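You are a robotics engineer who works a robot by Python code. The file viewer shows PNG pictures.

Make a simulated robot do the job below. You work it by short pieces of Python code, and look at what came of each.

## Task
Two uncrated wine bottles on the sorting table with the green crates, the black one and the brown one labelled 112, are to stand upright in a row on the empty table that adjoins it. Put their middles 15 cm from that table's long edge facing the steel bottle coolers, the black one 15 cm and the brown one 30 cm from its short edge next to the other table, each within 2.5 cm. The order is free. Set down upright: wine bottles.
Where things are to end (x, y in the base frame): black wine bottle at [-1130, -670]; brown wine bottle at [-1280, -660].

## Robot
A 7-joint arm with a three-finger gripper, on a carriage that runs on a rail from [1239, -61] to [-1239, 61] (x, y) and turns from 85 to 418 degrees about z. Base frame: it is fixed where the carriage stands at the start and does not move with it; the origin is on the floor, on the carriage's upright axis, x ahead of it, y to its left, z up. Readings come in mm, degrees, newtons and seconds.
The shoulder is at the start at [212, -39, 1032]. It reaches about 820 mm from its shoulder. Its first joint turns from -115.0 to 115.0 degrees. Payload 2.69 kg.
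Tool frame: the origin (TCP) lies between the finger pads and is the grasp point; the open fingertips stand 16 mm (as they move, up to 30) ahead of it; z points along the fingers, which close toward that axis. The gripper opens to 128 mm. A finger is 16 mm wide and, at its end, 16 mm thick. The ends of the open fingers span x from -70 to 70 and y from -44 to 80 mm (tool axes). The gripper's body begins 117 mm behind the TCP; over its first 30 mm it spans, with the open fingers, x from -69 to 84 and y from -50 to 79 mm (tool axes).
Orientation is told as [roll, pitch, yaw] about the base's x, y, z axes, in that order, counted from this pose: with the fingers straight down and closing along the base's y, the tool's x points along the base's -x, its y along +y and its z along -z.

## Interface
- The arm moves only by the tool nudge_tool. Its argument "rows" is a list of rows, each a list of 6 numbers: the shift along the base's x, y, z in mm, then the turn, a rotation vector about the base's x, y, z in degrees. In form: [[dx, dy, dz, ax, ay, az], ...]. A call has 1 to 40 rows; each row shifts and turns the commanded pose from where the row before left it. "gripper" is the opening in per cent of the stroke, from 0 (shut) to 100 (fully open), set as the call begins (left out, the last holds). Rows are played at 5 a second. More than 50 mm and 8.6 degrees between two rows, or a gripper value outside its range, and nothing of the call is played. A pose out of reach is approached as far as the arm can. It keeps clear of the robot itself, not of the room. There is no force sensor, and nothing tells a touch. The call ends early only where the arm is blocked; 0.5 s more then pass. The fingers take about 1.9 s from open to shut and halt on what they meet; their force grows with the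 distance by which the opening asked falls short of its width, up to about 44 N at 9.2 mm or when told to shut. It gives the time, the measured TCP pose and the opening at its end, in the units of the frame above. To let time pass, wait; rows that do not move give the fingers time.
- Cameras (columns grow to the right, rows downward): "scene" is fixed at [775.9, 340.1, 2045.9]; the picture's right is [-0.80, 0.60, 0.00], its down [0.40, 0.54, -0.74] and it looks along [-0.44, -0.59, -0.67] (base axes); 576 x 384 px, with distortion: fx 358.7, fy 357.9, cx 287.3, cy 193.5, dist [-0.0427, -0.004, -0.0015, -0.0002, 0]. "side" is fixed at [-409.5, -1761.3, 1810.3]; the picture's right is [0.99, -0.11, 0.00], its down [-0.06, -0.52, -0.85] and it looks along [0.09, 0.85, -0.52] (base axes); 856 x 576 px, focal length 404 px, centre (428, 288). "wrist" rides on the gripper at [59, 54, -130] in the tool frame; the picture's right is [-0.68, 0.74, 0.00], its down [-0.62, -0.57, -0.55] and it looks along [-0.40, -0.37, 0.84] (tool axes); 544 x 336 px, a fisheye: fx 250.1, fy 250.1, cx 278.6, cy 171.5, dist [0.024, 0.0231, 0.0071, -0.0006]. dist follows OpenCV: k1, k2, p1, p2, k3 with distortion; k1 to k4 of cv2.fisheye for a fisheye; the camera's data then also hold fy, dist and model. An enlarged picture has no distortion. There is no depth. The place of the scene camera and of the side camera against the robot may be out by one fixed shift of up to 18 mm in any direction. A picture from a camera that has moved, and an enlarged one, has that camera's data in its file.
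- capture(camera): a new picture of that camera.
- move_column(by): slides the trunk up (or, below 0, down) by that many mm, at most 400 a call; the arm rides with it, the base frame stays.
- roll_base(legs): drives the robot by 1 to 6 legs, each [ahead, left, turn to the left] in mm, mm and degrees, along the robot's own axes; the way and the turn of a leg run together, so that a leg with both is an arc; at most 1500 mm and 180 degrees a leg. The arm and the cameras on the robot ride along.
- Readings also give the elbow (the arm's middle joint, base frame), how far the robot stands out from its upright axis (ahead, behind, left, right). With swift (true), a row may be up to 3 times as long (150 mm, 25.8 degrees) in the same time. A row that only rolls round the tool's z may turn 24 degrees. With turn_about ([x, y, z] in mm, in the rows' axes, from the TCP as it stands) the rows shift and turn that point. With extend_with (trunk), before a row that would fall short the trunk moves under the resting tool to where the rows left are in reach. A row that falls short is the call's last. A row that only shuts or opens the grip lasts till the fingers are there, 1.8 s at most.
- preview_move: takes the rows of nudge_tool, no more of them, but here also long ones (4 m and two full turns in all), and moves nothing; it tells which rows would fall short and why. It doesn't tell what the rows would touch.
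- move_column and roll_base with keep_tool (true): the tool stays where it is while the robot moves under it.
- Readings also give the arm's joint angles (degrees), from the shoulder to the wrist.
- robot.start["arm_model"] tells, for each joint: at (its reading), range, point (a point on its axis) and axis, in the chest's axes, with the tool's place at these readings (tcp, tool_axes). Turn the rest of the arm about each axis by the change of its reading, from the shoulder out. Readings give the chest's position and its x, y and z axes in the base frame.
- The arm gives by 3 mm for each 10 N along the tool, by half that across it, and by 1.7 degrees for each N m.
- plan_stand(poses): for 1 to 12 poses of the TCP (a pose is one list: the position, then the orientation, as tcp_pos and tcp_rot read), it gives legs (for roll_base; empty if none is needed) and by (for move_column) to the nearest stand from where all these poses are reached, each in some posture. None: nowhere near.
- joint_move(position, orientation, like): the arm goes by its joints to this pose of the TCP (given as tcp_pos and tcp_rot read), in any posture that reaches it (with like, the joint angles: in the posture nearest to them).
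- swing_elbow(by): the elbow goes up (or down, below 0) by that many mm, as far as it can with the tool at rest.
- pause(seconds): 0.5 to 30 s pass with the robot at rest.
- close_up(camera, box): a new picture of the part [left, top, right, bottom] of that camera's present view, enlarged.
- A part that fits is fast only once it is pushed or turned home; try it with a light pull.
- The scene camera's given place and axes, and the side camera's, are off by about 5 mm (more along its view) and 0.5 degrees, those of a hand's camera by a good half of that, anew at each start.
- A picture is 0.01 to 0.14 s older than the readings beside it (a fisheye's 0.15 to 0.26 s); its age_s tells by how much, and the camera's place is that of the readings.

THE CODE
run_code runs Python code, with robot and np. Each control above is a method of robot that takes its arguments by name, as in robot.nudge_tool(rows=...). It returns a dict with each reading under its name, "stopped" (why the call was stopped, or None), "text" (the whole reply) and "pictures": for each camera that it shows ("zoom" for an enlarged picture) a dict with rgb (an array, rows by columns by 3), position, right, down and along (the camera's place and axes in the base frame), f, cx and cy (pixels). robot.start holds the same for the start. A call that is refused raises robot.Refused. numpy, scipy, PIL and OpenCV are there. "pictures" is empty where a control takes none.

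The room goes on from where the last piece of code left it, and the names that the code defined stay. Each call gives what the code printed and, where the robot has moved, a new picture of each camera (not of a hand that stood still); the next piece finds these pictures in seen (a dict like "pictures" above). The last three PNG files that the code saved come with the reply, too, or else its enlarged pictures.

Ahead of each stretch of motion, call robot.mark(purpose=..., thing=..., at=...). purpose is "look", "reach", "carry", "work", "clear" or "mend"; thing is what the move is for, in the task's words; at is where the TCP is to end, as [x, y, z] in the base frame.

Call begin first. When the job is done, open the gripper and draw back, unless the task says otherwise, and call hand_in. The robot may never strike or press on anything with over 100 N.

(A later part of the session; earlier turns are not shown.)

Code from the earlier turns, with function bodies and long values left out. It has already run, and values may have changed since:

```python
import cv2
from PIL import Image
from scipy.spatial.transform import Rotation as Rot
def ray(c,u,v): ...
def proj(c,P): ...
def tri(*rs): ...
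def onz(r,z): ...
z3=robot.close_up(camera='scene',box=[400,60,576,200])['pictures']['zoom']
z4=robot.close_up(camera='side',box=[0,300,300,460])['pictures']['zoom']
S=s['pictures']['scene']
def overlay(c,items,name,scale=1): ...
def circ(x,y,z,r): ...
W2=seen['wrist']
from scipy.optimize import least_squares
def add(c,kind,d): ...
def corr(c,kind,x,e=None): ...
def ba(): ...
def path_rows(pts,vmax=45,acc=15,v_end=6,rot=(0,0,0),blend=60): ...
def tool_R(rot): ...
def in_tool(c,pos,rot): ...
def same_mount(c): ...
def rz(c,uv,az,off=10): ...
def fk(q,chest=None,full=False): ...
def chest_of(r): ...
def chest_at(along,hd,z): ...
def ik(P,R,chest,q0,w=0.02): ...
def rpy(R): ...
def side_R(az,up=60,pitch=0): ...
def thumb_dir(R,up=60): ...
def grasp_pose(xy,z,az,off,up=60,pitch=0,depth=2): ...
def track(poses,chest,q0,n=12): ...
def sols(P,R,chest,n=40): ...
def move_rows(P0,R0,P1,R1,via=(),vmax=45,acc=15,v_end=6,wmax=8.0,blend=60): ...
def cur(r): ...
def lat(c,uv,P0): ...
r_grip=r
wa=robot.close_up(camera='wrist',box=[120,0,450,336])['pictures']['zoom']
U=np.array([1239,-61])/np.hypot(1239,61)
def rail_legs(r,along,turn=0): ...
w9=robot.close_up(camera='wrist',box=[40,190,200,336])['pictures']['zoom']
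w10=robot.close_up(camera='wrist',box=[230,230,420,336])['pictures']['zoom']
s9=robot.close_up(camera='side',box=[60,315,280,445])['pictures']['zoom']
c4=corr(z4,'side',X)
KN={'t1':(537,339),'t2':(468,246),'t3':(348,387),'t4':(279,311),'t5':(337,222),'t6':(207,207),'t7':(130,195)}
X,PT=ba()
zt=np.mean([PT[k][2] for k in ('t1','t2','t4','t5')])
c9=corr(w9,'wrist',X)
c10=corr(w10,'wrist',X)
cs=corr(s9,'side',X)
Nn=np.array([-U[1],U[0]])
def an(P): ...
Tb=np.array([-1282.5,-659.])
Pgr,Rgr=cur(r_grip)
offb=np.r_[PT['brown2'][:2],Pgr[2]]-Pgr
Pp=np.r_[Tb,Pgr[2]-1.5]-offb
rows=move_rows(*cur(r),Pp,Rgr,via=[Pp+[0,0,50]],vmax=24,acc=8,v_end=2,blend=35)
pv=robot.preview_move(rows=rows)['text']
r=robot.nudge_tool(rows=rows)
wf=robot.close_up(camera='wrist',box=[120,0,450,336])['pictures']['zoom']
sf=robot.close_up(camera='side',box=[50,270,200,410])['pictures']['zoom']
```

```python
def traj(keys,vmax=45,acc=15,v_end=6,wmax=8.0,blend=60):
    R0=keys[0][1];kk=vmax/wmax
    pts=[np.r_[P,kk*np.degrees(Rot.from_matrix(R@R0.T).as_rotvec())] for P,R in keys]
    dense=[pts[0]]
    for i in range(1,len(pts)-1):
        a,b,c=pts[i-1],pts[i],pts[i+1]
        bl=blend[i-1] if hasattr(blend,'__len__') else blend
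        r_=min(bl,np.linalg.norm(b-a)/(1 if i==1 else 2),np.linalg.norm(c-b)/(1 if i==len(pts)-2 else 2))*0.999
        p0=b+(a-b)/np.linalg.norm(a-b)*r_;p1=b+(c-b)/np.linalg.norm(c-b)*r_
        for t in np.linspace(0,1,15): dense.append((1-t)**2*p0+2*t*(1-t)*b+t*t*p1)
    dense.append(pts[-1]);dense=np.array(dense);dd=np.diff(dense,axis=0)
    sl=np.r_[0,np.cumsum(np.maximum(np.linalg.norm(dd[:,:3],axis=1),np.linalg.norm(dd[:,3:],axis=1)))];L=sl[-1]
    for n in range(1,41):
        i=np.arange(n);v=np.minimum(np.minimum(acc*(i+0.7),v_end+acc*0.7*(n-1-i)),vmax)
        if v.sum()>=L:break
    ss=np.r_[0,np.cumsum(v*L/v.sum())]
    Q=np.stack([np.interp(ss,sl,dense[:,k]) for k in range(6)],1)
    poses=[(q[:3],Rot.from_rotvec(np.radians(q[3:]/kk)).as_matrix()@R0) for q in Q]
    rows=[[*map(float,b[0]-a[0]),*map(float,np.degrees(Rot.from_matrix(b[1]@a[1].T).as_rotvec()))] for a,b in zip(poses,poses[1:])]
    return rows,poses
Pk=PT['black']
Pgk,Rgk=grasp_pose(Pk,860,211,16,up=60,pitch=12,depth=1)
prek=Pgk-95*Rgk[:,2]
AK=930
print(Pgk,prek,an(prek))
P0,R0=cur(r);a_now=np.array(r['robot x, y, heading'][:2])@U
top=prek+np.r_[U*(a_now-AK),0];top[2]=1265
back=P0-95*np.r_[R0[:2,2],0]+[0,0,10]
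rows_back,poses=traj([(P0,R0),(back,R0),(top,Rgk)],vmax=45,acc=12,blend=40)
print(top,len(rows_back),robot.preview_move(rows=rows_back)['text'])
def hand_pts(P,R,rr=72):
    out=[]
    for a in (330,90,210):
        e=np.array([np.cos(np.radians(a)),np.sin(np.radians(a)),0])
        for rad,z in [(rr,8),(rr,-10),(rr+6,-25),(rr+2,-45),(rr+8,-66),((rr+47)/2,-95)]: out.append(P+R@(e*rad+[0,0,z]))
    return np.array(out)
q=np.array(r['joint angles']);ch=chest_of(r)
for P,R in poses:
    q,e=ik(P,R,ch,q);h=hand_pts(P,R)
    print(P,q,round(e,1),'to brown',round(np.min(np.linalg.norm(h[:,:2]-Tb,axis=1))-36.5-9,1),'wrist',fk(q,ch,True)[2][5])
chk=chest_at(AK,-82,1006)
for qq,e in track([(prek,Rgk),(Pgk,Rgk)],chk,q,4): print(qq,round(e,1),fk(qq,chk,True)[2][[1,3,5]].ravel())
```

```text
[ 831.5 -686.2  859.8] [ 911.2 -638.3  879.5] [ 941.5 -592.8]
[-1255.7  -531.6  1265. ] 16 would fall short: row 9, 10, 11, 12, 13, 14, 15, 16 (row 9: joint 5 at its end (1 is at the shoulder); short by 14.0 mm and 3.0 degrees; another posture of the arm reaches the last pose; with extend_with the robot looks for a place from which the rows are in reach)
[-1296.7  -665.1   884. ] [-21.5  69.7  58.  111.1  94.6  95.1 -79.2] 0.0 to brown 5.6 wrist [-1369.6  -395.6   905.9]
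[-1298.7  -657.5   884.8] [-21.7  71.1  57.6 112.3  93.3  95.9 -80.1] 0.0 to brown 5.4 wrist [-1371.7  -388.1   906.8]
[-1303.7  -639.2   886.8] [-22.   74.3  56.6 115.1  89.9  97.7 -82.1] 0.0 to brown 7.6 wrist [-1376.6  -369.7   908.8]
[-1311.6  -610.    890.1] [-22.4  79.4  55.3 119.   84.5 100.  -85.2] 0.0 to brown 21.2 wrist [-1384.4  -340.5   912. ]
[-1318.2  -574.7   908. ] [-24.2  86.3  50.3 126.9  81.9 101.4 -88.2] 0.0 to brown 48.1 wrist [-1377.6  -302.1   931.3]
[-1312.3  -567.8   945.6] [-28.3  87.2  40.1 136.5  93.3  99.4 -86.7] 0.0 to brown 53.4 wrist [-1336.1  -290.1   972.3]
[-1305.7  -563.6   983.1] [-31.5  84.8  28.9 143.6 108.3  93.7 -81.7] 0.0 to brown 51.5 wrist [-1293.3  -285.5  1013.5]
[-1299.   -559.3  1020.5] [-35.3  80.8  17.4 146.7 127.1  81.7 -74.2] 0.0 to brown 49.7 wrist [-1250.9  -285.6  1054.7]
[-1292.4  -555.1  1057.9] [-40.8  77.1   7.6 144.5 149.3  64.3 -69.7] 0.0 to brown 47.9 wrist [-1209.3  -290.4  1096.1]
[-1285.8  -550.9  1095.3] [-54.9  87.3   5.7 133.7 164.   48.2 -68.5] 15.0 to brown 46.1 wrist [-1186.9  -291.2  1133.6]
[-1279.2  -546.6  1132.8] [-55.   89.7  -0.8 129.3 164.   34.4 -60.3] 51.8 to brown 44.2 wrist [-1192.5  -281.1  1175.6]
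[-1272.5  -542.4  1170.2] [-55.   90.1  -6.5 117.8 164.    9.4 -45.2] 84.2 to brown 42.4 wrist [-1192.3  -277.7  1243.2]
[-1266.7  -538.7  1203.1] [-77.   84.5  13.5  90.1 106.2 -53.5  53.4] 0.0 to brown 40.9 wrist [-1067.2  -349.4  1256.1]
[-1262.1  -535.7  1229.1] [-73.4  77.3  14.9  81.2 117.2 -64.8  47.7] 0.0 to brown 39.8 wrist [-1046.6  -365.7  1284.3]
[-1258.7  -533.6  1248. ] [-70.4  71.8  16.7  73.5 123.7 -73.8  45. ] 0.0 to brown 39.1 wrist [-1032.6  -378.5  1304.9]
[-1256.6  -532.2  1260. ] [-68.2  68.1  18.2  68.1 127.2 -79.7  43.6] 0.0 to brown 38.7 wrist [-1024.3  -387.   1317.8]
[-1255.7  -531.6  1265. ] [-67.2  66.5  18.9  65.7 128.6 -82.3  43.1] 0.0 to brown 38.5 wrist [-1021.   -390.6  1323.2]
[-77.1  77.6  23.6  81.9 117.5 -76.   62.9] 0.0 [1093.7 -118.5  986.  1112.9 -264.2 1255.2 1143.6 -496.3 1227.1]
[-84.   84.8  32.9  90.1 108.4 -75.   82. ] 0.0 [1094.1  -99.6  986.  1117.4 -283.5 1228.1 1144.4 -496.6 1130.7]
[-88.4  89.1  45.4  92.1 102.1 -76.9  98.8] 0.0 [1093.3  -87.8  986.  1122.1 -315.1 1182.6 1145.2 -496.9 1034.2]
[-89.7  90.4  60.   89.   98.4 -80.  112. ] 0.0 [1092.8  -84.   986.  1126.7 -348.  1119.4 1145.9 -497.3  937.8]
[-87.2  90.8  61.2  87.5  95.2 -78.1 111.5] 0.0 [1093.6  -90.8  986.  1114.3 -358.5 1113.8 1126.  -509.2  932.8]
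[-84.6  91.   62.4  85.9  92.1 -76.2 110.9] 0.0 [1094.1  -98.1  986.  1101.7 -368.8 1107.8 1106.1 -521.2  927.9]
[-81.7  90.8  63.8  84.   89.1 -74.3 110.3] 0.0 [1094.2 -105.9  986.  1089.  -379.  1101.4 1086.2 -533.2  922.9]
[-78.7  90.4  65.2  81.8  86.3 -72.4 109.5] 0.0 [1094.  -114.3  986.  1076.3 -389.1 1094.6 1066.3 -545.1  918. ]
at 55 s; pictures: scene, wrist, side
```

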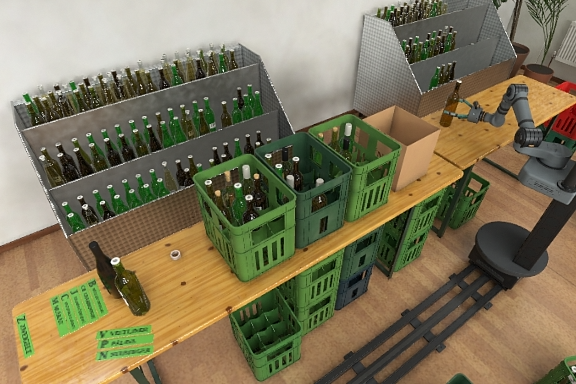

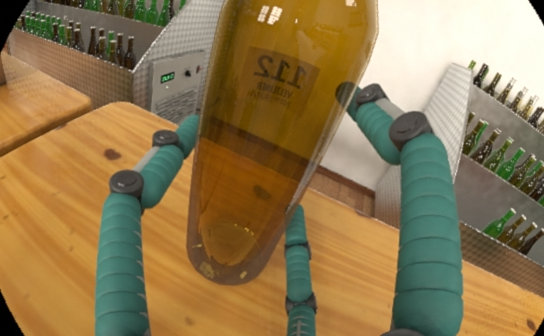

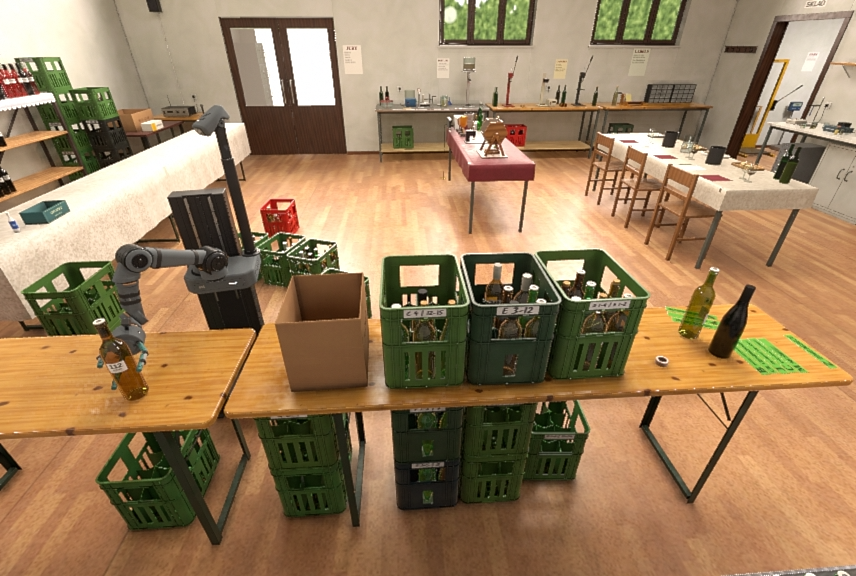

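```python
def ikj(P,R,chest,q0,j1):
    def f(x):
        p,Rr=fk(np.r_[j1,x],chest);return np.r_[p-P,np.degrees(Rot.from_matrix(Rr@R.T).as_rotvec())*5]
    o=least_squares(f,q0[1:]);return np.r_[j1,o.x],np.linalg.norm(o.fun)
qs=np.array([-20,40,58,110,110,90,-70.])
for AK in (930,1050,1150,1230):
  for hd in (-82,-110):
    for zc in (1006,):
      for j1 in (-40,-15,15):
        chk=chest_at(AK,hd,zc)
        a,e1=ikj(prek,Rgk,chk,qs,j1);b,e2=ikj(Pgk,Rgk,chk,a,j1)
        print(AK,hd,zc,a,round(e1),b,round(e2))
```

```text
930 -82 1006 [-40.   30.2  49.5 124.3 231.   91.5 -93.4] 0 [-40.   45.9  55.4 113.7 218.4  86.7 -95.3] 0
930 -82 1006 [-15.   -7.8  48.9 127.8 242.6  93.2 -91.3] 0 [-15.   10.1  53.6 122.5 225.5  91.7 -91.1] 0
930 -82 1006 [  15.   -51.    51.2  116.9  255.6   97.  -101.2] 0 [ 15.  -34.5  54.5 117.8 240.5  92.8 -95.6] 0
930 -110 1006 [-40.  -16.6  49.9 122.4 248.8  94.4 -96.2] 0 [-40.    0.6  54.1 119.7 232.5  91.7 -93.5] 0
930 -110 1006 [ -15.   -51.5   52.6  111.7  257.6   99.3 -105.8] 0 [-15.  -35.9  55.3 114.  244.2  93.5 -98.9] 0
930 -110 1006 [  15.   -85.9   60.7   86.9  257.7  109.7 -125.7] 0 [  15.   -73.3   61.2   93.4  251.4   98.9 -115.7] 0
1050 -82 1006 [-40.   53.7  48.6 129.2 206.5  91.6 -89. ] 0 [-40.   66.1  56.2 110.5 200.7  80.6 -92.3] 0
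1050 -82 1006 [-15.   16.5  47.7 139.1 214.8  97.  -83.2] 0 [-15.   33.2  53.2 124.8 201.9  91.5 -88.7] 0
1050 -82 1006 [ 15.  -32.1  47.8 136.4 235.1  93.8 -83.9] 0 [ 15.  -12.8  52.7 128.6 216.4  94.  -87. ] 0
1050 -110 1006 [-40.    5.2  47.7 137.5 224.1  95.2 -83.6] 0 [-40.   23.1  53.1 125.9 208.5  92.5 -88.4] 0
1050 -110 1006 [-15.  -34.4  48.1 133.1 240.3  93.3 -86.6] 0 [-15.  -15.4  52.9 127.1 221.5  93.2 -87.9] 0
1050 -110 1006 [  15.   -73.6   51.5  115.5  251.1   95.9 -102. ] 0 [ 15.  -57.6  55.3 114.  236.8  91.5 -98.1] 0
1150 -82 1006 [-40.   72.8  49.7 123.5 190.2  86.  -89. ] 0 [-40.   80.6  59.5  98.6 191.6  69.  -90.1] 0
1150 -82 1006 [-15.   40.   47.7 138.1 191.   98.9 -86.4] 0 [-15.   51.1  54.6 117.2 187.8  84.2 -88.8] 0
1150 -82 1006 [ 15.   -9.   47.7 143.4 208.4 100.6 -81.3] 0 [ 15.    7.7  52.8 127.8 196.1  93.8 -87.7] 0
1150 -110 1006 [-40.   28.6  47.6 140.1 198.7  99.8 -84.7] 0 [-40.   42.1  53.8 121.4 191.8  88.2 -88.9] 0
1150 -110 1006 [-15.  -12.9  47.7 142.3 215.1  98.6 -80.9] 0 [-15.    4.9  52.7 128.5 200.6  94.3 -87.4] 0
1150 -110 1006 [ 15.  -57.9  48.4 130.5 234.3  93.  -88.9] 0 [ 15.  -40.3  53.7 122.  218.3  90.8 -90.9] 0
1230 -82 1006 [-40.   85.3  52.2 112.9 182.4  75.8 -87.3] 0 [-40.   89.9  65.   82.5 188.4  55.2 -87.1] 0
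1230 -82 1006 [-15.   56.2  48.5 130.4 178.6  91.8 -87.8] 0 [-15.   62.6  57.6 105.1 181.4  72.8 -86.7] 0
1230 -82 1006 [ 15.   11.   47.6 141.7 188.1 102.7 -85.9] 0 [ 15.   22.4  53.9 120.9 184.8  87.3 -88.2] 0
1230 -110 1006 [-40.   46.5  47.9 135.  183.   96.4 -87.7] 0 [-40.   54.9  55.9 111.7 183.5  78.8 -87.9] 0
1230 -110 1006 [-15.    7.2  47.7 142.6 193.7 102.7 -84.5] 0 [-15.   20.2  53.5 123.2 187.8  89.6 -88.4] 0
1230 -110 1006 [ 15.  -41.3  47.8 136.7 215.6  95.7 -84.8] 0 [ 15.  -25.2  53.6 122.2 203.5  89.7 -89.7] 0
at 55 s; pictures: none, as the robot has not moved
```

```python
P0,R0=cur(r)
back=P0-95*np.r_[R0[:2,2],0]+[0,0,10]
top0=back+[10,-25,0];top0[2]=1270
rows_back,poses=traj([(P0,R0),(back,R0),(top0,R0)],vmax=48,acc=12,blend=35)
print(len(rows_back),robot.preview_move(rows=rows_back)['text'])
q=np.array(r['joint angles']);ch=chest_of(r)
for P,R in poses:
    q,e=ik(P,R,ch,q);h=hand_pts(P,R)
    print(P,q,round(e,1),'to brown',round(np.min(np.linalg.norm(h[:,:2]-Tb,axis=1))-36.5-9,1))
qtop=q
qs=np.array([-20,10,30,90,110,-70,60.])
for AK in (820,880,930):
    for j1 in (-45,-20,5):
        chk=chest_at(AK,-82,1006)
        t,e0=ikj(np.r_[prek[:2],1230],Rgk,chk,qs,j1);a,e1=ikj(prek,Rgk,chk,t,j1);b,e2=ikj(Pgk,Rgk,chk,a,j1)
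        print(AK,t,round(e0),a,round(e1),b,round(e2))
chk=chest_at(880,-82,1006);t,_=ikj(np.r_[prek[:2],1230],Rgk,chk,qs,-30)
for u in np.linspace(0,1,9):
    P,R=fk(qtop+(t-qtop)*u,chk);print(P,R[:,2].round(2).tolist(),hand_pts(P,R)[:,2].min().round())
```

```text
14 every row is in reach
[-1296.7  -665.1   884. ] [-21.5  69.7  58.  111.1  94.6  95.1 -79.2] 0.0 to brown 5.6
[-1298.9  -657.    884.9] [-21.7  71.1  57.5 112.4  93.2  96.  -80.1] 0.0 to brown 5.5
[-1304.2  -637.5   887. ] [-22.1  74.6  56.5 115.3  89.6  97.8 -82.3] 0.0 to brown 8.0
[-1312.6  -606.4   890.5] [-22.4  80.   55.1 119.5  83.8 100.2 -85.5] 0.0 to brown 23.6
[-1320.5  -576.4   917. ] [-21.9  84.9  49.1 124.9  78.2 100.6 -85. ] 0.0 to brown 47.0
[-1319.5  -578.4   964.8] [-21.2  83.7  39.4 127.2  79.2  97.2 -76.4] 0.0 to brown 45.0
[-1318.3  -581.6  1012.7] [-20.3  82.2  30.1 127.4  80.   93.2 -66. ] 0.0 to brown 42.0
[-1317.   -584.7  1060.6] [-19.4  80.5  21.7 125.6  80.   88.9 -54.3] 0.0 to brown 39.0
[-1315.7  -587.9  1108.4] [-18.4  78.7  14.6 121.8  79.   84.8 -41.8] 0.0 to brown 36.0
[-1314.4  -591.1  1156.3] [-17.2  76.8   9.  116.2  76.9  81.2 -29. ] 0.0 to brown 33.1
[-1313.4  -593.7  1195.8] [-16.   74.9   5.6 110.3  74.4  78.7 -18.3] 0.0 to brown 30.7
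[-1312.6  -595.8  1226.9] [-14.8  73.1   3.7 105.   71.9  77.2  -9.8] 0.0 to brown 28.9
[-1312.   -597.3  1249.7] [-13.8  71.7   2.7 100.6  69.9  76.4  -3.7] 0.0 to brown 27.6
[-1311.6  -598.3  1264. ] [-13.1  70.7   2.2  97.6  68.5  75.9   0.3] 0.0 to brown 26.7
[-1311.4  -598.7  1270. ] [-12.8  70.2   2.1  96.3  67.8  75.8   1.9] 0.0 to brown 26.4
820 [ -45.    20.5   18.5   74.9  137.9 -110.6   69.5] 0 [-45.   20.5  53.7 107.9 123.8 -94.7 129.7] 0 [-45.   35.1  58.  103.7 107.4 -88.7 127.5] 0
820 [ -20.   -15.4   17.8   76.   147.8 -126.5   81.2] 0 [-20.  -15.4  53.4 108.8 135.7 -98.9 132.8] 0 [-20.   -0.3  56.3 109.8 118.  -92.8 133.6] 0
820 [   5.   -49.2   26.8   61.7  159.5 -144.4   90.2] 0 [   5.   -49.2   57.1   97.3  148.1 -106.7  130.1] 0 [  5.  -35.6  58.1 103.5 130.6 -97.2 131. ] 0
880 [-45.   29.1  11.7  84.9 131.2 -98.2  65. ] 0 [-45.   29.1  51.2 116.9 112.8 -91.7 135.1] 0 [-45.   44.3  56.6 108.7  96.6 -86.6 131.1] 0
880 [ -20.    -7.8    9.1   88.5  140.1 -114.    76. ] 0 [-20.   -7.8  50.3 120.4 125.1 -94.5 139. ] 0 [-20.    8.9  54.5 117.5 107.  -91.2 139. ] 0
880 [   5.   -43.5   15.4   79.7  151.4 -131.    86. ] 0 [  5.  -43.5  52.5 112.  138.5 -99.2 135.4] 0 [  5.  -27.9  55.2 114.3 120.1 -93.5 137.3] 0
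930 [-45.   37.4   7.7  90.3 125.7 -87.3  60.4] 0 [-45.   37.4  49.9 122.2 103.2 -90.7 139. ] 0 [-45.   52.4  56.1 110.7  87.4 -85.  132.6] 0
930 [ -20.    -0.     3.3   95.9  133.5 -102.9   70.5] 0 [-20.   -0.   48.8 128.  115.5 -93.  144.6] 0 [-20.   17.6  53.7 121.6  97.4 -91.1 142.5] 0
930 [   5.   -37.4    7.7   90.3  144.5 -120.4   81. ] 0 [  5.  -37.4  49.9 122.2 129.6 -95.1 140.8] 0 [  5.  -20.1  53.8 121.2 110.7 -92.4 142.5] 0
[ 802.8 -702.1 1270.4] [0.26, -0.96, -0.08] 1205.0
[ 798.1 -745.2 1264.6] [0.11, -0.99, -0.1] 1199.0
[ 796.3 -775.7 1260.9] [-0.06, -0.99, -0.11] 1195.0
[ 799.5 -790.6 1254.6] [-0.22, -0.97, -0.13] 1187.0
[ 809.1 -788.5 1243.8] [-0.38, -0.91, -0.17] 1176.0
[ 826.  -769.6 1230.3] [-0.53, -0.82, -0.21] 1162.0
[ 849.6 -735.3 1219.2] [-0.65, -0.72, -0.25] 1152.0
[ 878.4 -689.5 1217.1] [-0.76, -0.6, -0.26] 1152.0
[ 911.2 -638.3 1230. ] [-0.84, -0.5, -0.21] 1167.0
at 55 s; pictures: scene, wrist, side
```

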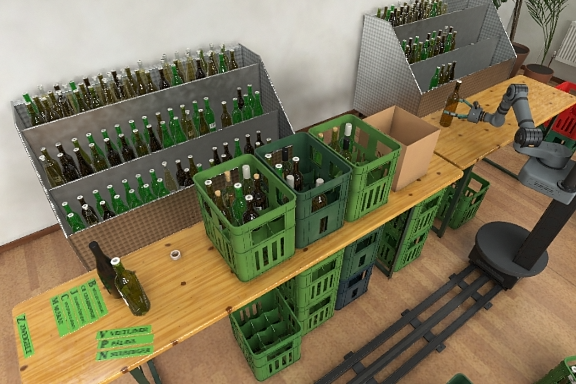

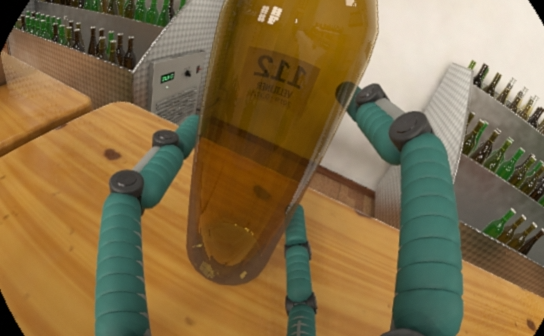

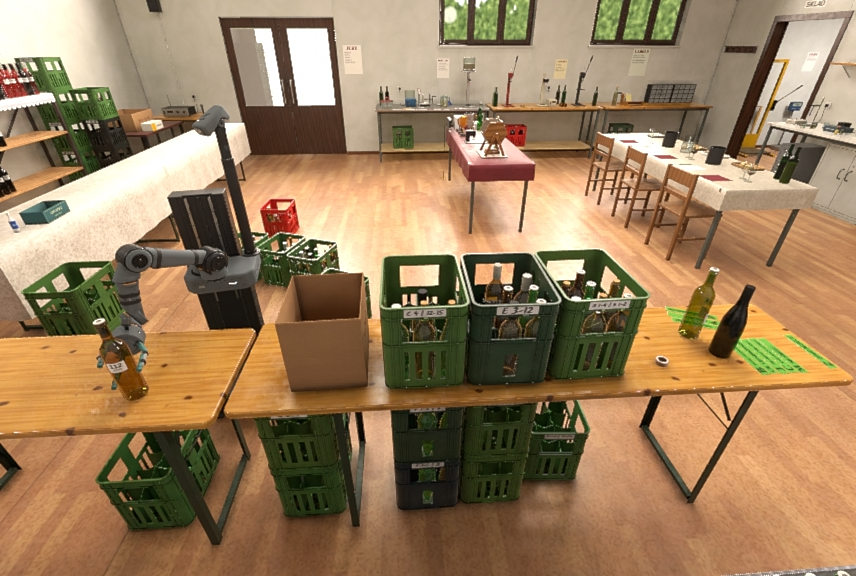

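```python
robot.mark(purpose='clear',thing='brown wine bottle labelled 112',at=[float(v) for v in top0])
r=robot.nudge_tool(rows=[[0,0,0,0,0,0]],gripper=100);print(r['text'])
assert r['finger_gap']>125
r=robot.nudge_tool(rows=rows_back);print(r['text'])
sg=robot.close_up(camera='side',box=[50,270,200,410])['pictures']['zoom']
overlay(corr(sg,'side',X),[(circ(*Tb,773,36.5),(0,255,255)),(circ(*Tb,1076,15),(0,255,255))],'s.png',1.2)
```

```text
time_s: 56.8
tcp_pos: [-1297.3, -663.6, 881.4]
tcp_rot: [84.8, 30.3, -167.5]
finger_gap: 128.1
joint angles: [-21.7, 69.9, 58.2, 111.3, 94.6, 95.3, -79.6]
elbow: [-1317.9, -337.5, 1127.1]
joints allow a turn about the tool's z of: [270.0, -170.0]
trunk travel left (down, up): [-623.0, 367.0]
robot x, y, heading: [-1238.0, 61.7, -82.0]
stands out: [736.0, 218.0, 2663.0, 252.0]
chest position: [-1235.8, 60.9, 1005.1]
chest axes: [[0.1377, -0.9905, 0.0], [0.9905, 0.1377, 0.0], [0.0001, 0.0, 1.0]]
time_s: 59.9
tcp_pos: [-1310.5, -597.0, 1266.9]
tcp_rot: [84.6, 30.3, -167.6]
finger_gap: 128.1
joint angles: [-10.0, 66.7, 0.3, 98.6, 68.2, 74.9, 1.9]
elbow: [-1205.2, -170.4, 1293.7]
joints allow a turn about the tool's z of: [170.0, -170.0]
trunk travel left (down, up): [-623.0, 367.0]
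robot x, y, heading: [-1238.0, 61.7, -82.0]
stands out: [668.0, 218.0, 2663.0, 258.0]
chest position: [-1235.9, 61.0, 1005.1]
chest axes: [[0.1377, -0.9905, 0.0], [0.9905, 0.1377, 0.0001], [-0.0001, 0.0, 1.0]]
at 60 s; pictures: scene, wrist, side, s.png
```

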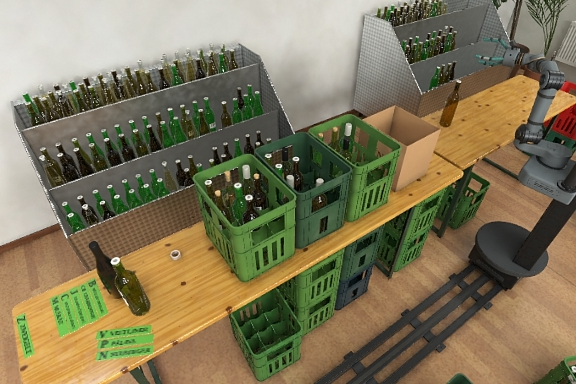

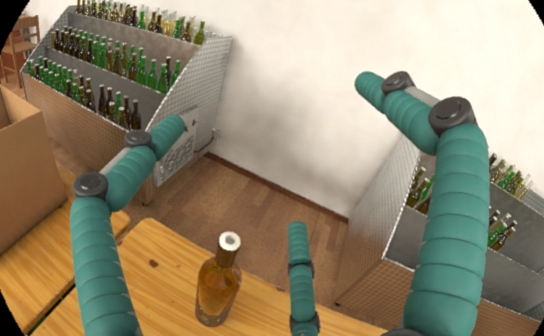

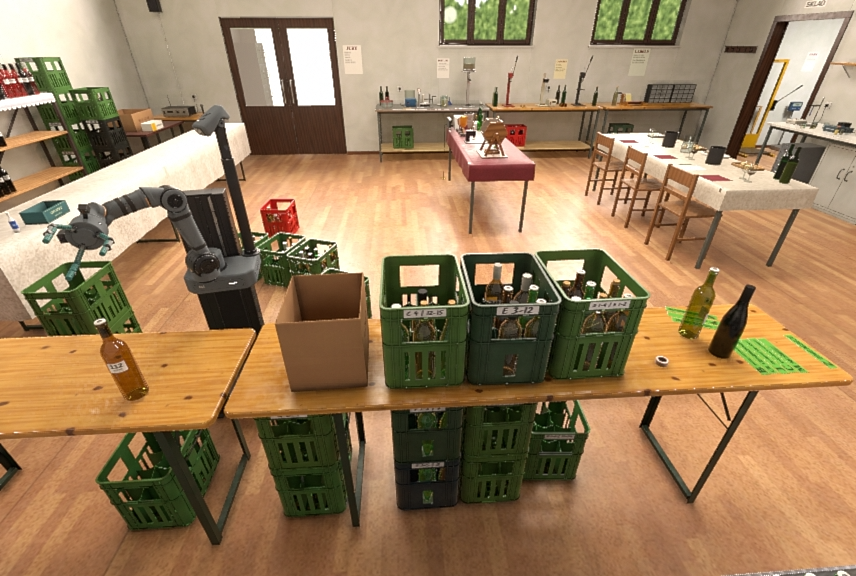

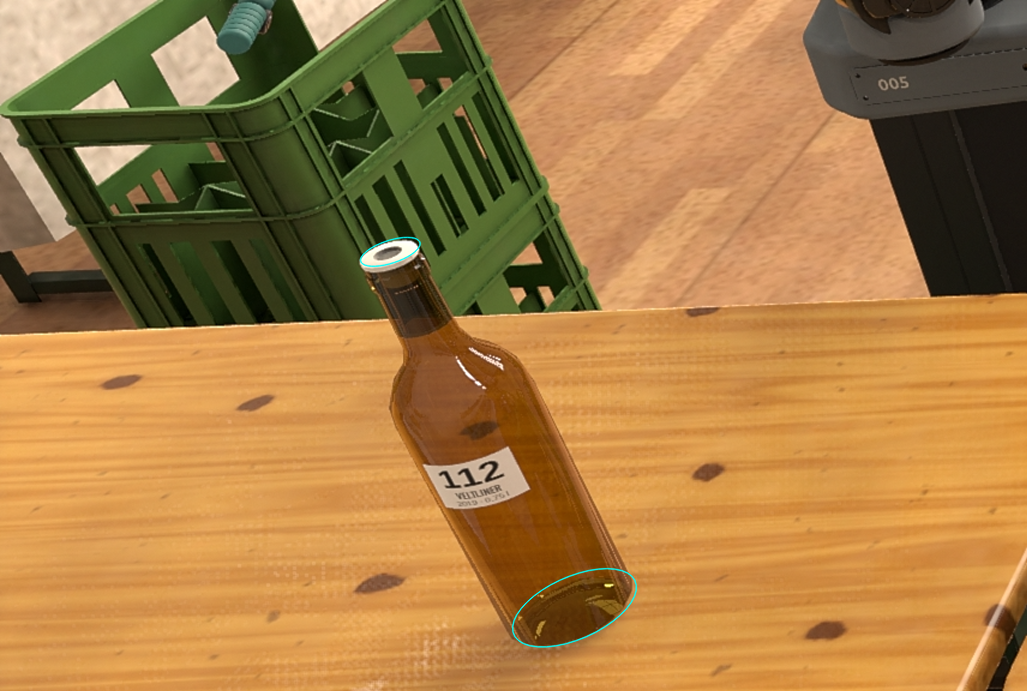

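```python
Sc=corr(S,'scene',X);W2c=corr(W2,'wrist',X)
print('cooler front corner',tri(ray(Sc,66,235),ray(W2c,417,150)))
print('cooler 2nd tier',tri(ray(Sc,47,192),ray(W2c,435,177)))
robot.mark(purpose='reach',thing='black wine bottle',at=[float(v) for v in Pgk])
r=robot.roll_base(legs=rail_legs(r,905));print(r['text'])
```

```text
cooler front corner (array([  975.1, -1375.1,   585.1]), [np.float64(4.1), np.float64(4.1)])
cooler 2nd tier (array([  912.3, -1192. ,   992.9]), [np.float64(21.2), np.float64(21.2)])
time_s: 70.8
tcp_pos: [818.5, -702.2, 1266.6]
tcp_rot: [84.6, 30.3, -167.8]
finger_gap: 128.1
joint angles: [-10.0, 66.7, 0.4, 98.8, 68.4, 74.9, 1.5]
elbow: [925.2, -278.2, 1289.5]
trunk travel left (down, up): [-622.0, 368.0]
robot x, y, heading: [896.6, -43.1, -82.1]
stands out: [668.0, 546.0, 566.0, 2330.0]
chest position: [896.4, -45.4, 1004.8]
chest axes: [[0.1333, -0.9911, -0.0001], [0.9911, 0.1333, -0.0001], [0.0001, -0.0001, 1.0]]
at 71 s; pictures: scene, wrist, side
```

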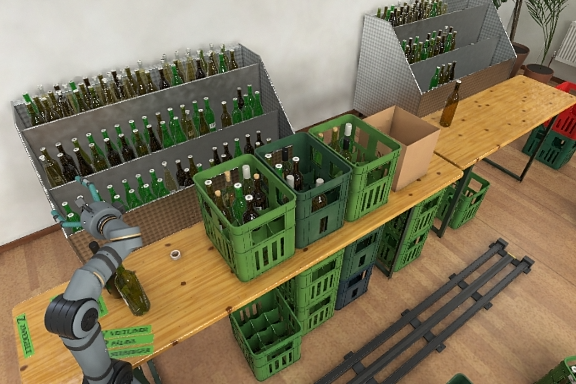

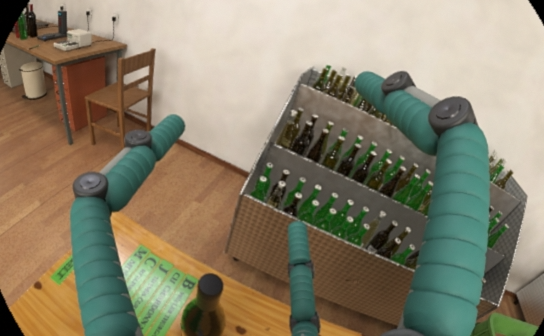

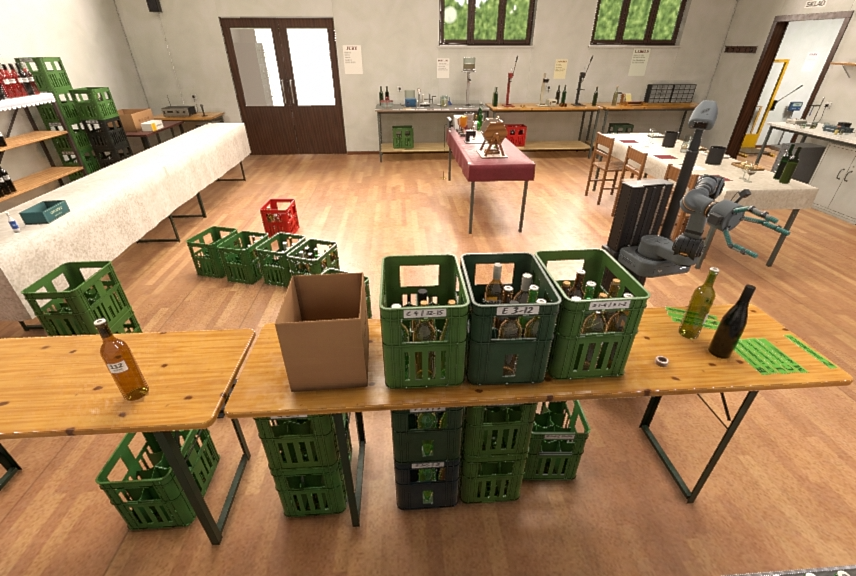

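```python
Pgk,Rgk=grasp_pose(Pk,862,211,16,up=60,pitch=8,depth=-1)
prek=Pgk-95*Rgk[:,2]
ch=chest_of(r);qtop=np.array(r['joint angles'])
hi=np.r_[prek[:2],1235]
t,e=ikj(hi,Rgk,ch,np.array([-20,10,30,90,110,-70,60.]),-30);print(t,e)
for u in np.linspace(0,1,9):
    P,R=fk(qtop+(t-qtop)*u,ch);print(P,hand_pts(P,R)[:,2].min().round())
r=robot.joint_move(position=[float(v) for v in hi],orientation=[float(v) for v in rpy(Rgk)],like=[float(v) for v in t]);print(r['text'])
print(hi,rpy(Rgk))
rows,poses=traj([cur(r),(prek,Rgk)],vmax=48,acc=15,v_end=6)
pv=robot.preview_move(rows=rows+[[*map(float,Pgk-prek),0,0,0]])['text'];print(len(rows),pv)
for P in (prek,(prek+Pgk)/2,Pgk):
    h=hand_pts(P,Rgk);print([round(np.min(np.linalg.norm(h[:,:2]-PT[k][:2],axis=1))-R_-9,1) for k,R_ in (('green',37),('black',39))],h[:,2].min())
```

```text
[ -30.     7.9    6.9   94.5  131.  -105.5   74.5] 3.891715247761503e-12
[ 817.7 -703.2 1266.4] 1201.0
[ 813.2 -743.5 1254.9] 1190.0
[ 811.  -771.5 1246.3] 1181.0
[ 813.2 -784.5 1237.3] 1171.0
[ 821.1 -781.4 1226.8] 1160.0
[ 835.4 -762.1 1216.8] 1150.0
[ 855.9 -728.8 1211.4] 1145.0
[ 882.1 -685.1 1216. ] 1151.0
[ 913.8 -636.7 1235. ] 1172.0
time_s: 75.2
tcp_pos: [914.5, -636.5, 1235.7]
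tcp_rot: [80.8, 29.9, 116.5]
finger_gap: 128.1
joint angles: [-32.4, 11.6, 7.3, 94.2, 129.7, -103.6, 73.8]
elbow: [1040.5, -285.4, 1289.2]
trunk travel left (down, up): [-622.0, 368.0]
robot x, y, heading: [896.8, -43.1, -82.1]
stands out: [670.0, 546.0, 566.0, 2330.0]
chest position: [896.4, -45.3, 1005.1]
chest axes: [[0.1333, -0.9911, 0.0], [0.9911, 0.1333, 0.0001], [-0.0001, 0.0, 1.0]]
[ 913.8 -636.7 1235. ] [ 80.8  29.7 116.4]
12 every row is in reach
[np.float64(44.3), np.float64(46.1)] 811.9473554974011
[np.float64(28.9), np.float64(12.8)] 805.336633201798
[np.float64(26.2), np.float64(4.0)] 798.7259109061948
at 75 s; pictures: scene, wrist, side
```

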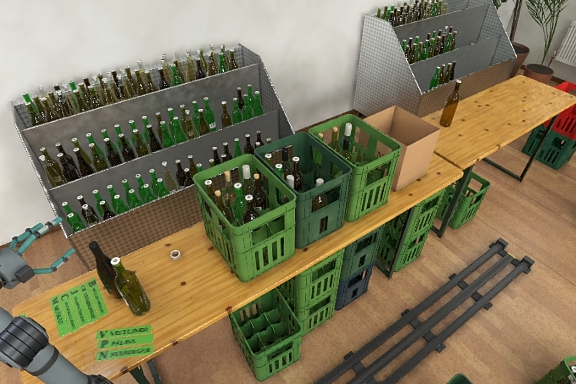

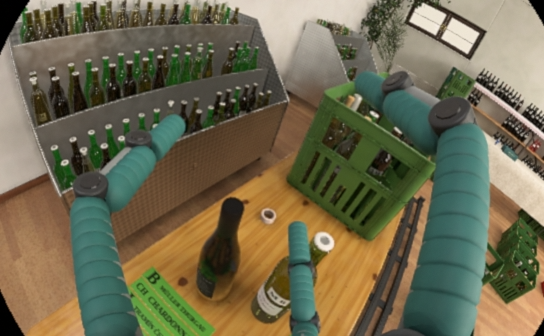

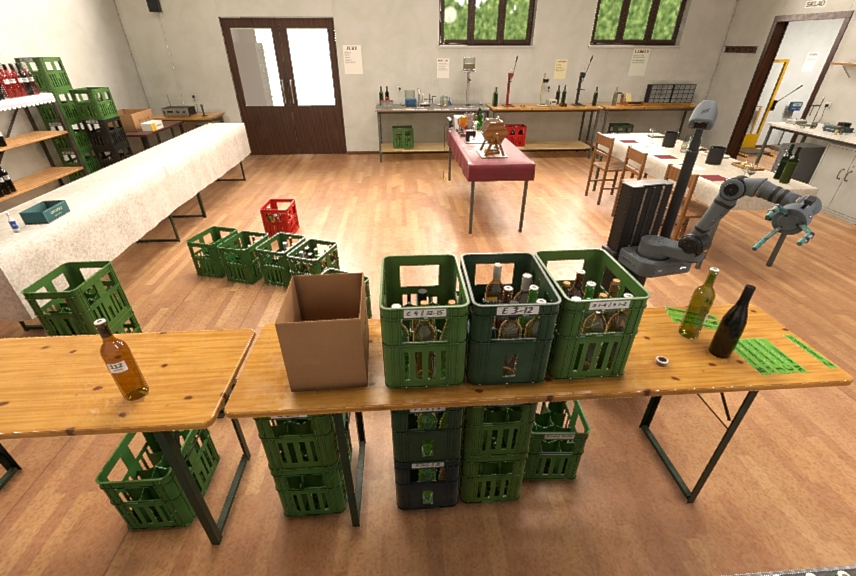

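```python
w11=robot.close_up(camera='wrist',box=[180,180,350,330])['pictures']['zoom']
print({k:proj(corr(w11,'wrist',X),PT[k]) for k in ('black','green','tape')})
r=robot.nudge_tool(rows=rows);print(r['text'],prek)
w12=robot.close_up(camera='wrist',box=[120,20,420,320])['pictures']['zoom']
c=corr(w12,'wrist',X)
it=[(circ(Pk[0],Pk[1],z,39),(0,255,255)) for z in (775,807,862,917)]
overlay(c,it,'ov.png',2)
Image.fromarray(w11['rgb']).save('w.png')
P_,R_=cur(r)
print([proj(c,P_+R_@np.array([72*np.cos(np.radians(a)),72*np.sin(np.radians(a)),8])) for a in (330,90,210)])
```

```text
{'black': array([[197.5, 100.5]]), 'green': array([[448. , 200.4]]), 'tape': array([[291.9, 124.2]])}
time_s: 78.0
tcp_pos: [912.8, -634.9, 876.9]
tcp_rot: [81.0, 29.7, 116.3]
finger_gap: 128.1
joint angles: [-39.0, 21.4, 54.5, 120.0, 115.0, -98.0, 144.5]
elbow: [1128.4, -442.1, 1142.9]
joints allow a turn about the tool's z of: [30.0, -310.0]
trunk travel left (down, up): [-622.0, 368.0]
robot x, y, heading: [896.8, -43.1, -82.1]
stands out: [669.0, 546.0, 566.0, 2330.0]
chest position: [896.5, -45.4, 1005.1]
chest axes: [[0.1333, -0.9911, -0.0001], [0.9911, 0.1333, 0.0], [0.0001, -0.0001, 1.0]] [ 913.8 -636.7  875.4]
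[array([[131.7, 206.9]]), array([[432.2, 140.8]]), array([[320. , 360.1]])]
at 78 s; pictures: scene, wrist, side, ov.png, w.png
```

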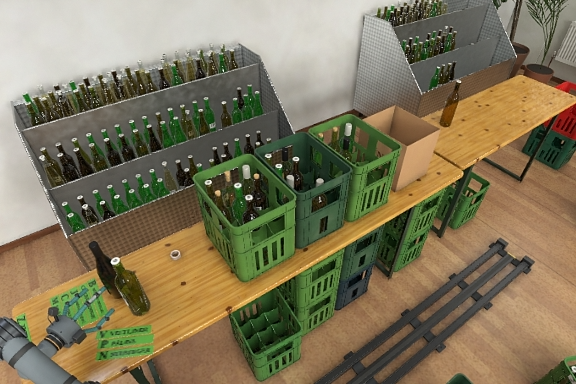

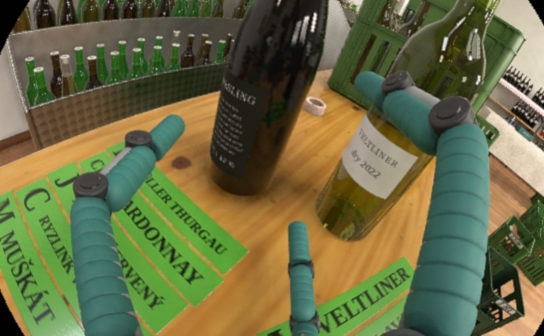

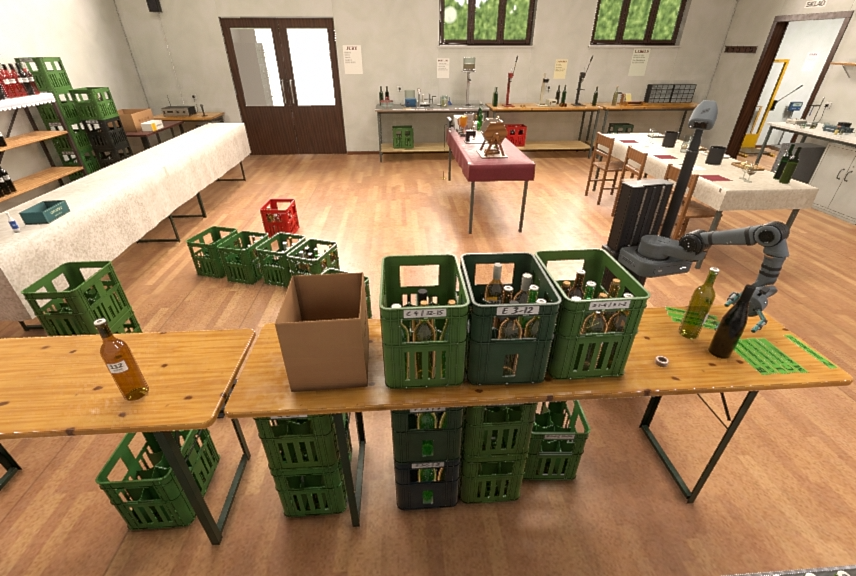

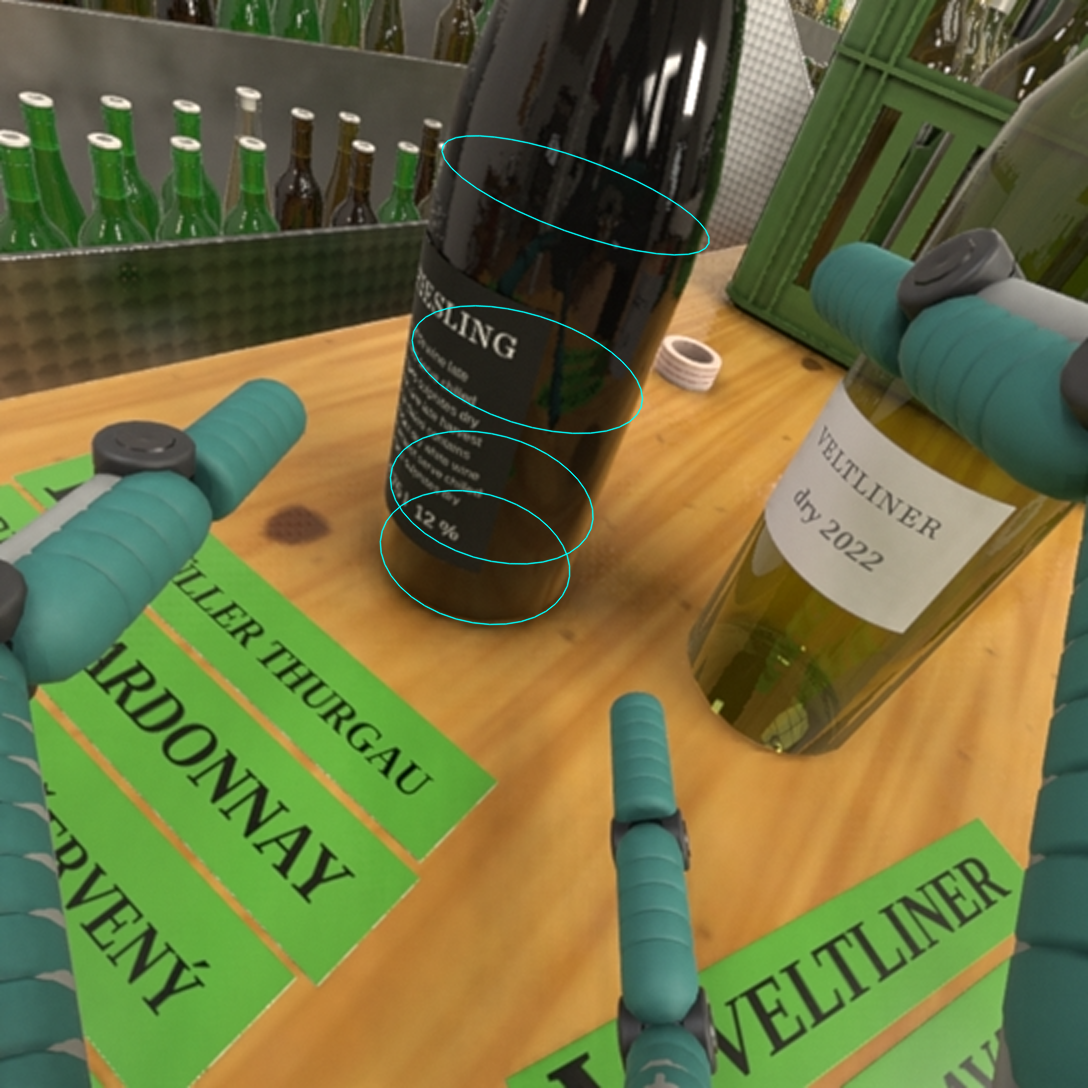

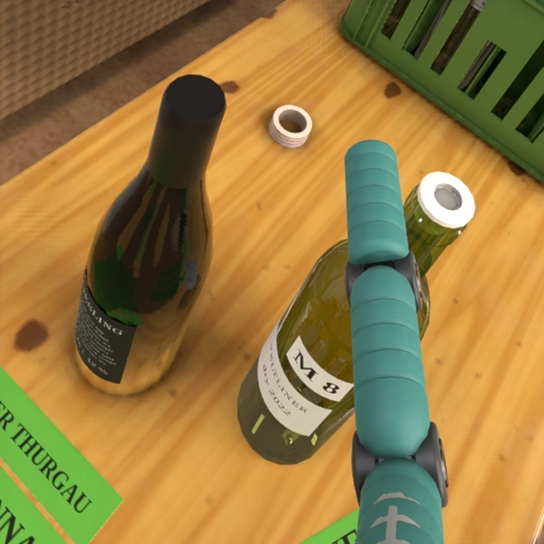

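```python
L_=[lat(c,uv,Pk) for uv in [(193,250),(202,175),(213,116),(220.5,75)]];R__=[lat(c,uv,Pk) for uv in [(300,250),(326,187.5),(345,140),(355,117.5)]]
print(np.round(L_,1),np.round(R__,1))
sh=(np.mean(L_)+np.mean(R__))/2;assert abs(sh)<3
right=np.array([np.cos(np.radians(121)),np.sin(np.radians(121)),0])
Pk2=Pk+right*sh
Pgk,Rgk=grasp_pose(Pk2,863,211,17,up=60,pitch=8,depth=-0.5)
rows,poses=traj([cur(r),(Pgk,Rgk)],vmax=22,acc=12,v_end=5)
pv=robot.preview_move(rows=rows)['text'];print(len(rows),pv)
assert 'every row' in pv
r=robot.nudge_tool(rows=rows);print(r['text'],Pgk,rpy(Rgk))
assert r['stopped'] is None
wpre=robot.close_up(camera='wrist',box=[120,0,450,336])['pictures']['zoom']
r=robot.nudge_tool(rows=[[0,0,0,0,0,0]],gripper=0);print(r['text'])
r_gk=r
ka=robot.close_up(camera='wrist',box=[120,0,450,336])['pictures']['zoom']
ksa=robot.close_up(camera='side',box=[670,265,800,375])['pictures']['zoom']
Image.fromarray(np.hstack([wpre['rgb'],ka['rgb']])).save('w.png');Image.fromarray(ksa['rgb']).save('s.png')
```

```text
[-39.  -40.8 -39.7 -39.1] [38.3 38.5 38.2 38.6]
7 every row is in reach
time_s: 79.6
tcp_pos: [831.8, -687.5, 862.6]
tcp_rot: [80.8, 29.6, 116.4]
finger_gap: 128.1
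joint angles: [-28.9, 23.5, 58.0, 115.5, 102.1, -95.9, 142.7]
elbow: [1059.2, -484.9, 1128.4]
joints allow a turn about the tool's z of: [30.0, -310.0]
trunk travel left (down, up): [-622.0, 368.0]
robot x, y, heading: [896.8, -43.1, -82.1]
stands out: [709.0, 546.0, 566.0, 2330.0]
chest position: [896.4, -45.4, 1005.1]
chest axes: [[0.1333, -0.9911, -0.0001], [0.9911, 0.1333, 0.0002], [-0.0002, -0.0001, 1.0]] [ 832.6 -685.1  863.1] [ 80.8  29.7 116.4]
time_s: 80.8
tcp_pos: [834.2, -687.6, 863.0]
tcp_rot: [80.7, 29.2, 116.9]
finger_gap: 103.7
joint angles: [-28.8, 23.4, 57.7, 116.0, 101.5, -95.8, 142.4]
elbow: [1056.8, -487.3, 1130.7]
joints allow a turn about the tool's z of: [30.0, -310.0]
trunk travel left (down, up): [-622.0, 368.0]
robot x, y, heading: [896.8, -43.1, -82.1]
stands out: [702.0, 546.0, 566.0, 2330.0]
chest position: [896.6, -45.4, 1005.1]
chest axes: [[0.1333, -0.9911, -0.0002], [0.9911, 0.1333, -0.0001], [0.0001, -0.0002, 1.0]]
at 81 s; pictures: scene, wrist, side, w.png, s.png
```

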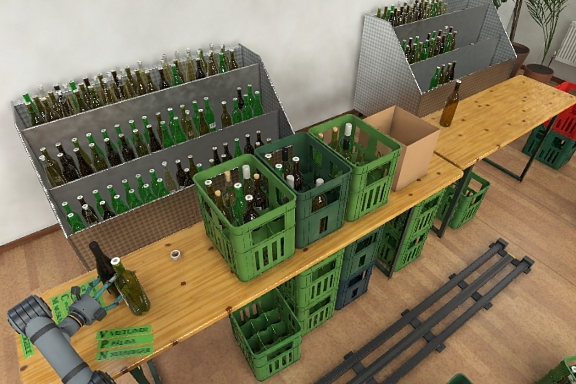

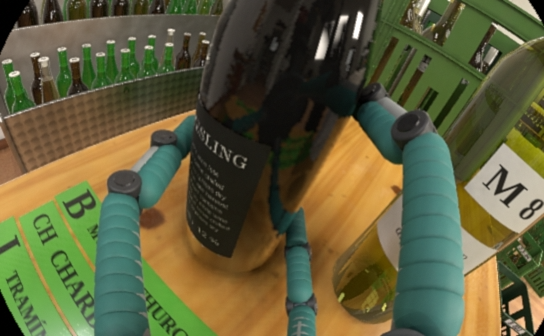

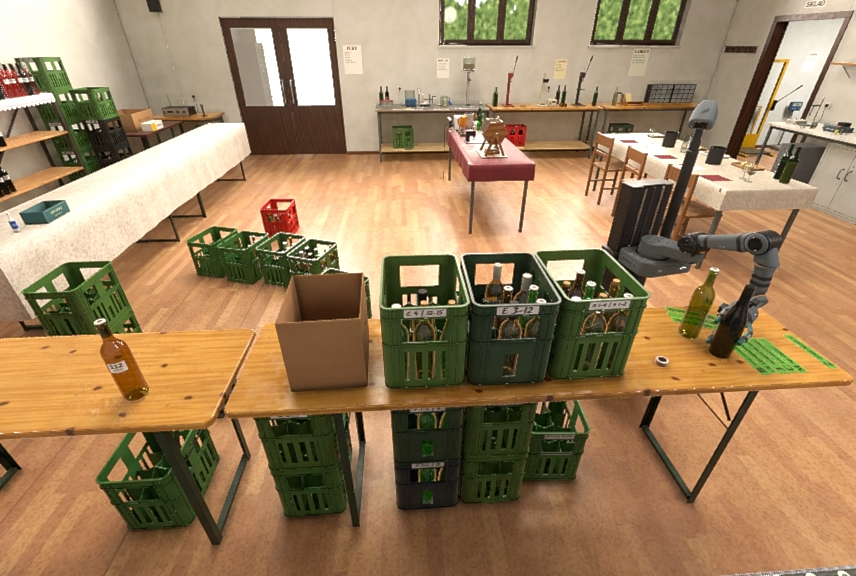

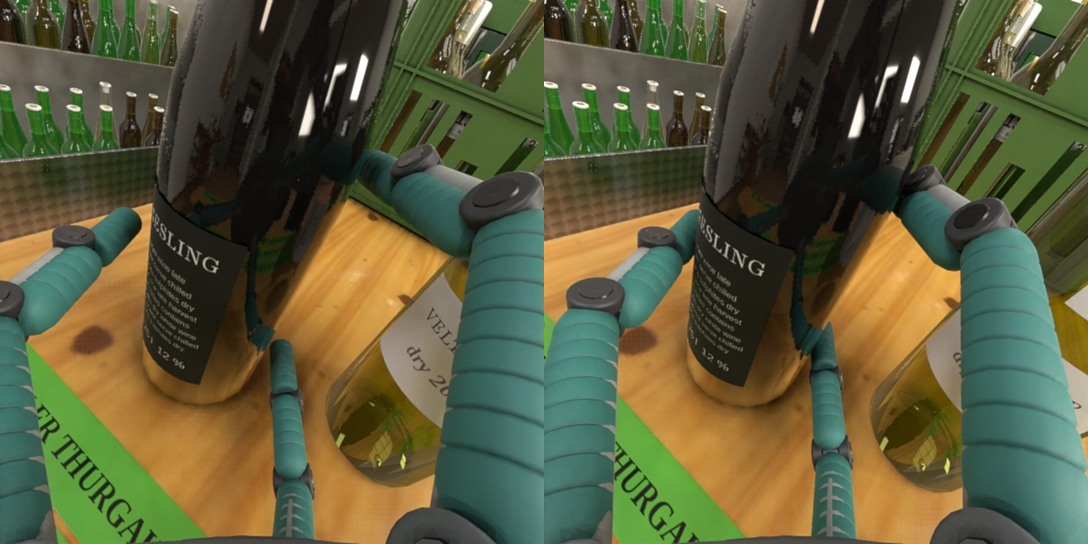

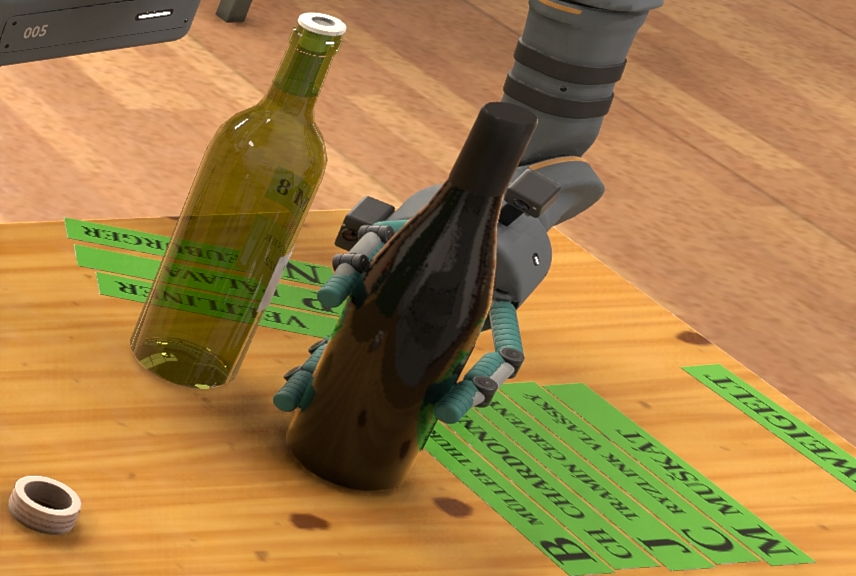

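```python
robot.mark(purpose='carry',thing='black wine bottle',at=[-1147,-662,863])
r=robot.nudge_tool(rows=[[0,0,d,0,0,0] for d in (3,7,10,7,3)]);print(r['text'])
kb=robot.close_up(camera='wrist',box=[120,0,450,336])['pictures']['zoom']
ksb=robot.close_up(camera='side',box=[670,265,800,375])['pictures']['zoom']
Image.fromarray(np.hstack([ka['rgb'],kb['rgb']])).save('w.png')
Image.fromarray(np.hstack([x['rgb'][20:540,220:660] for x in (ksa,ksb)])).save('s.png')
def shift(a,b,box):
    x0,y0,x1,y1=box;g=lambda c:cv2.cvtColor(c['rgb'],cv2.COLOR_RGB2GRAY).astype(np.float32)
    m=cv2.matchTemplate(g(b)[y0-25:y1+25,x0-25:x1+25],g(a)[y0:y1,x0:x1],cv2.TM_CCOEFF_NORMED);_,v,_,l=cv2.minMaxLoc(m);return l[0]-25,l[1]-25,round(v,2)
print(shift(ka,kb,(160,230,220,330)))
```

```text
time_s: 83.0
tcp_pos: [831.7, -686.4, 889.8]
tcp_rot: [80.5, 29.2, 116.4]
finger_gap: 103.7
joint angles: [-27.8, 22.2, 51.9, 118.8, 102.1, -94.6, 139.1]
elbow: [1049.4, -474.6, 1155.0]
joints allow a turn about the tool's z of: [30.0, -310.0]
trunk travel left (down, up): [-622.0, 368.0]
robot x, y, heading: [896.8, -43.1, -82.1]
stands out: [700.0, 546.0, 566.0, 2330.0]
chest position: [896.1, -45.4, 1004.4]
chest axes: [[0.1333, -0.9911, -0.0012], [0.9911, 0.1333, 0.0004], [-0.0002, -0.0013, 1.0]]
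(0, 0, 0.98)
at 83 s; pictures: scene, wrist, side, w.png, s.png
```

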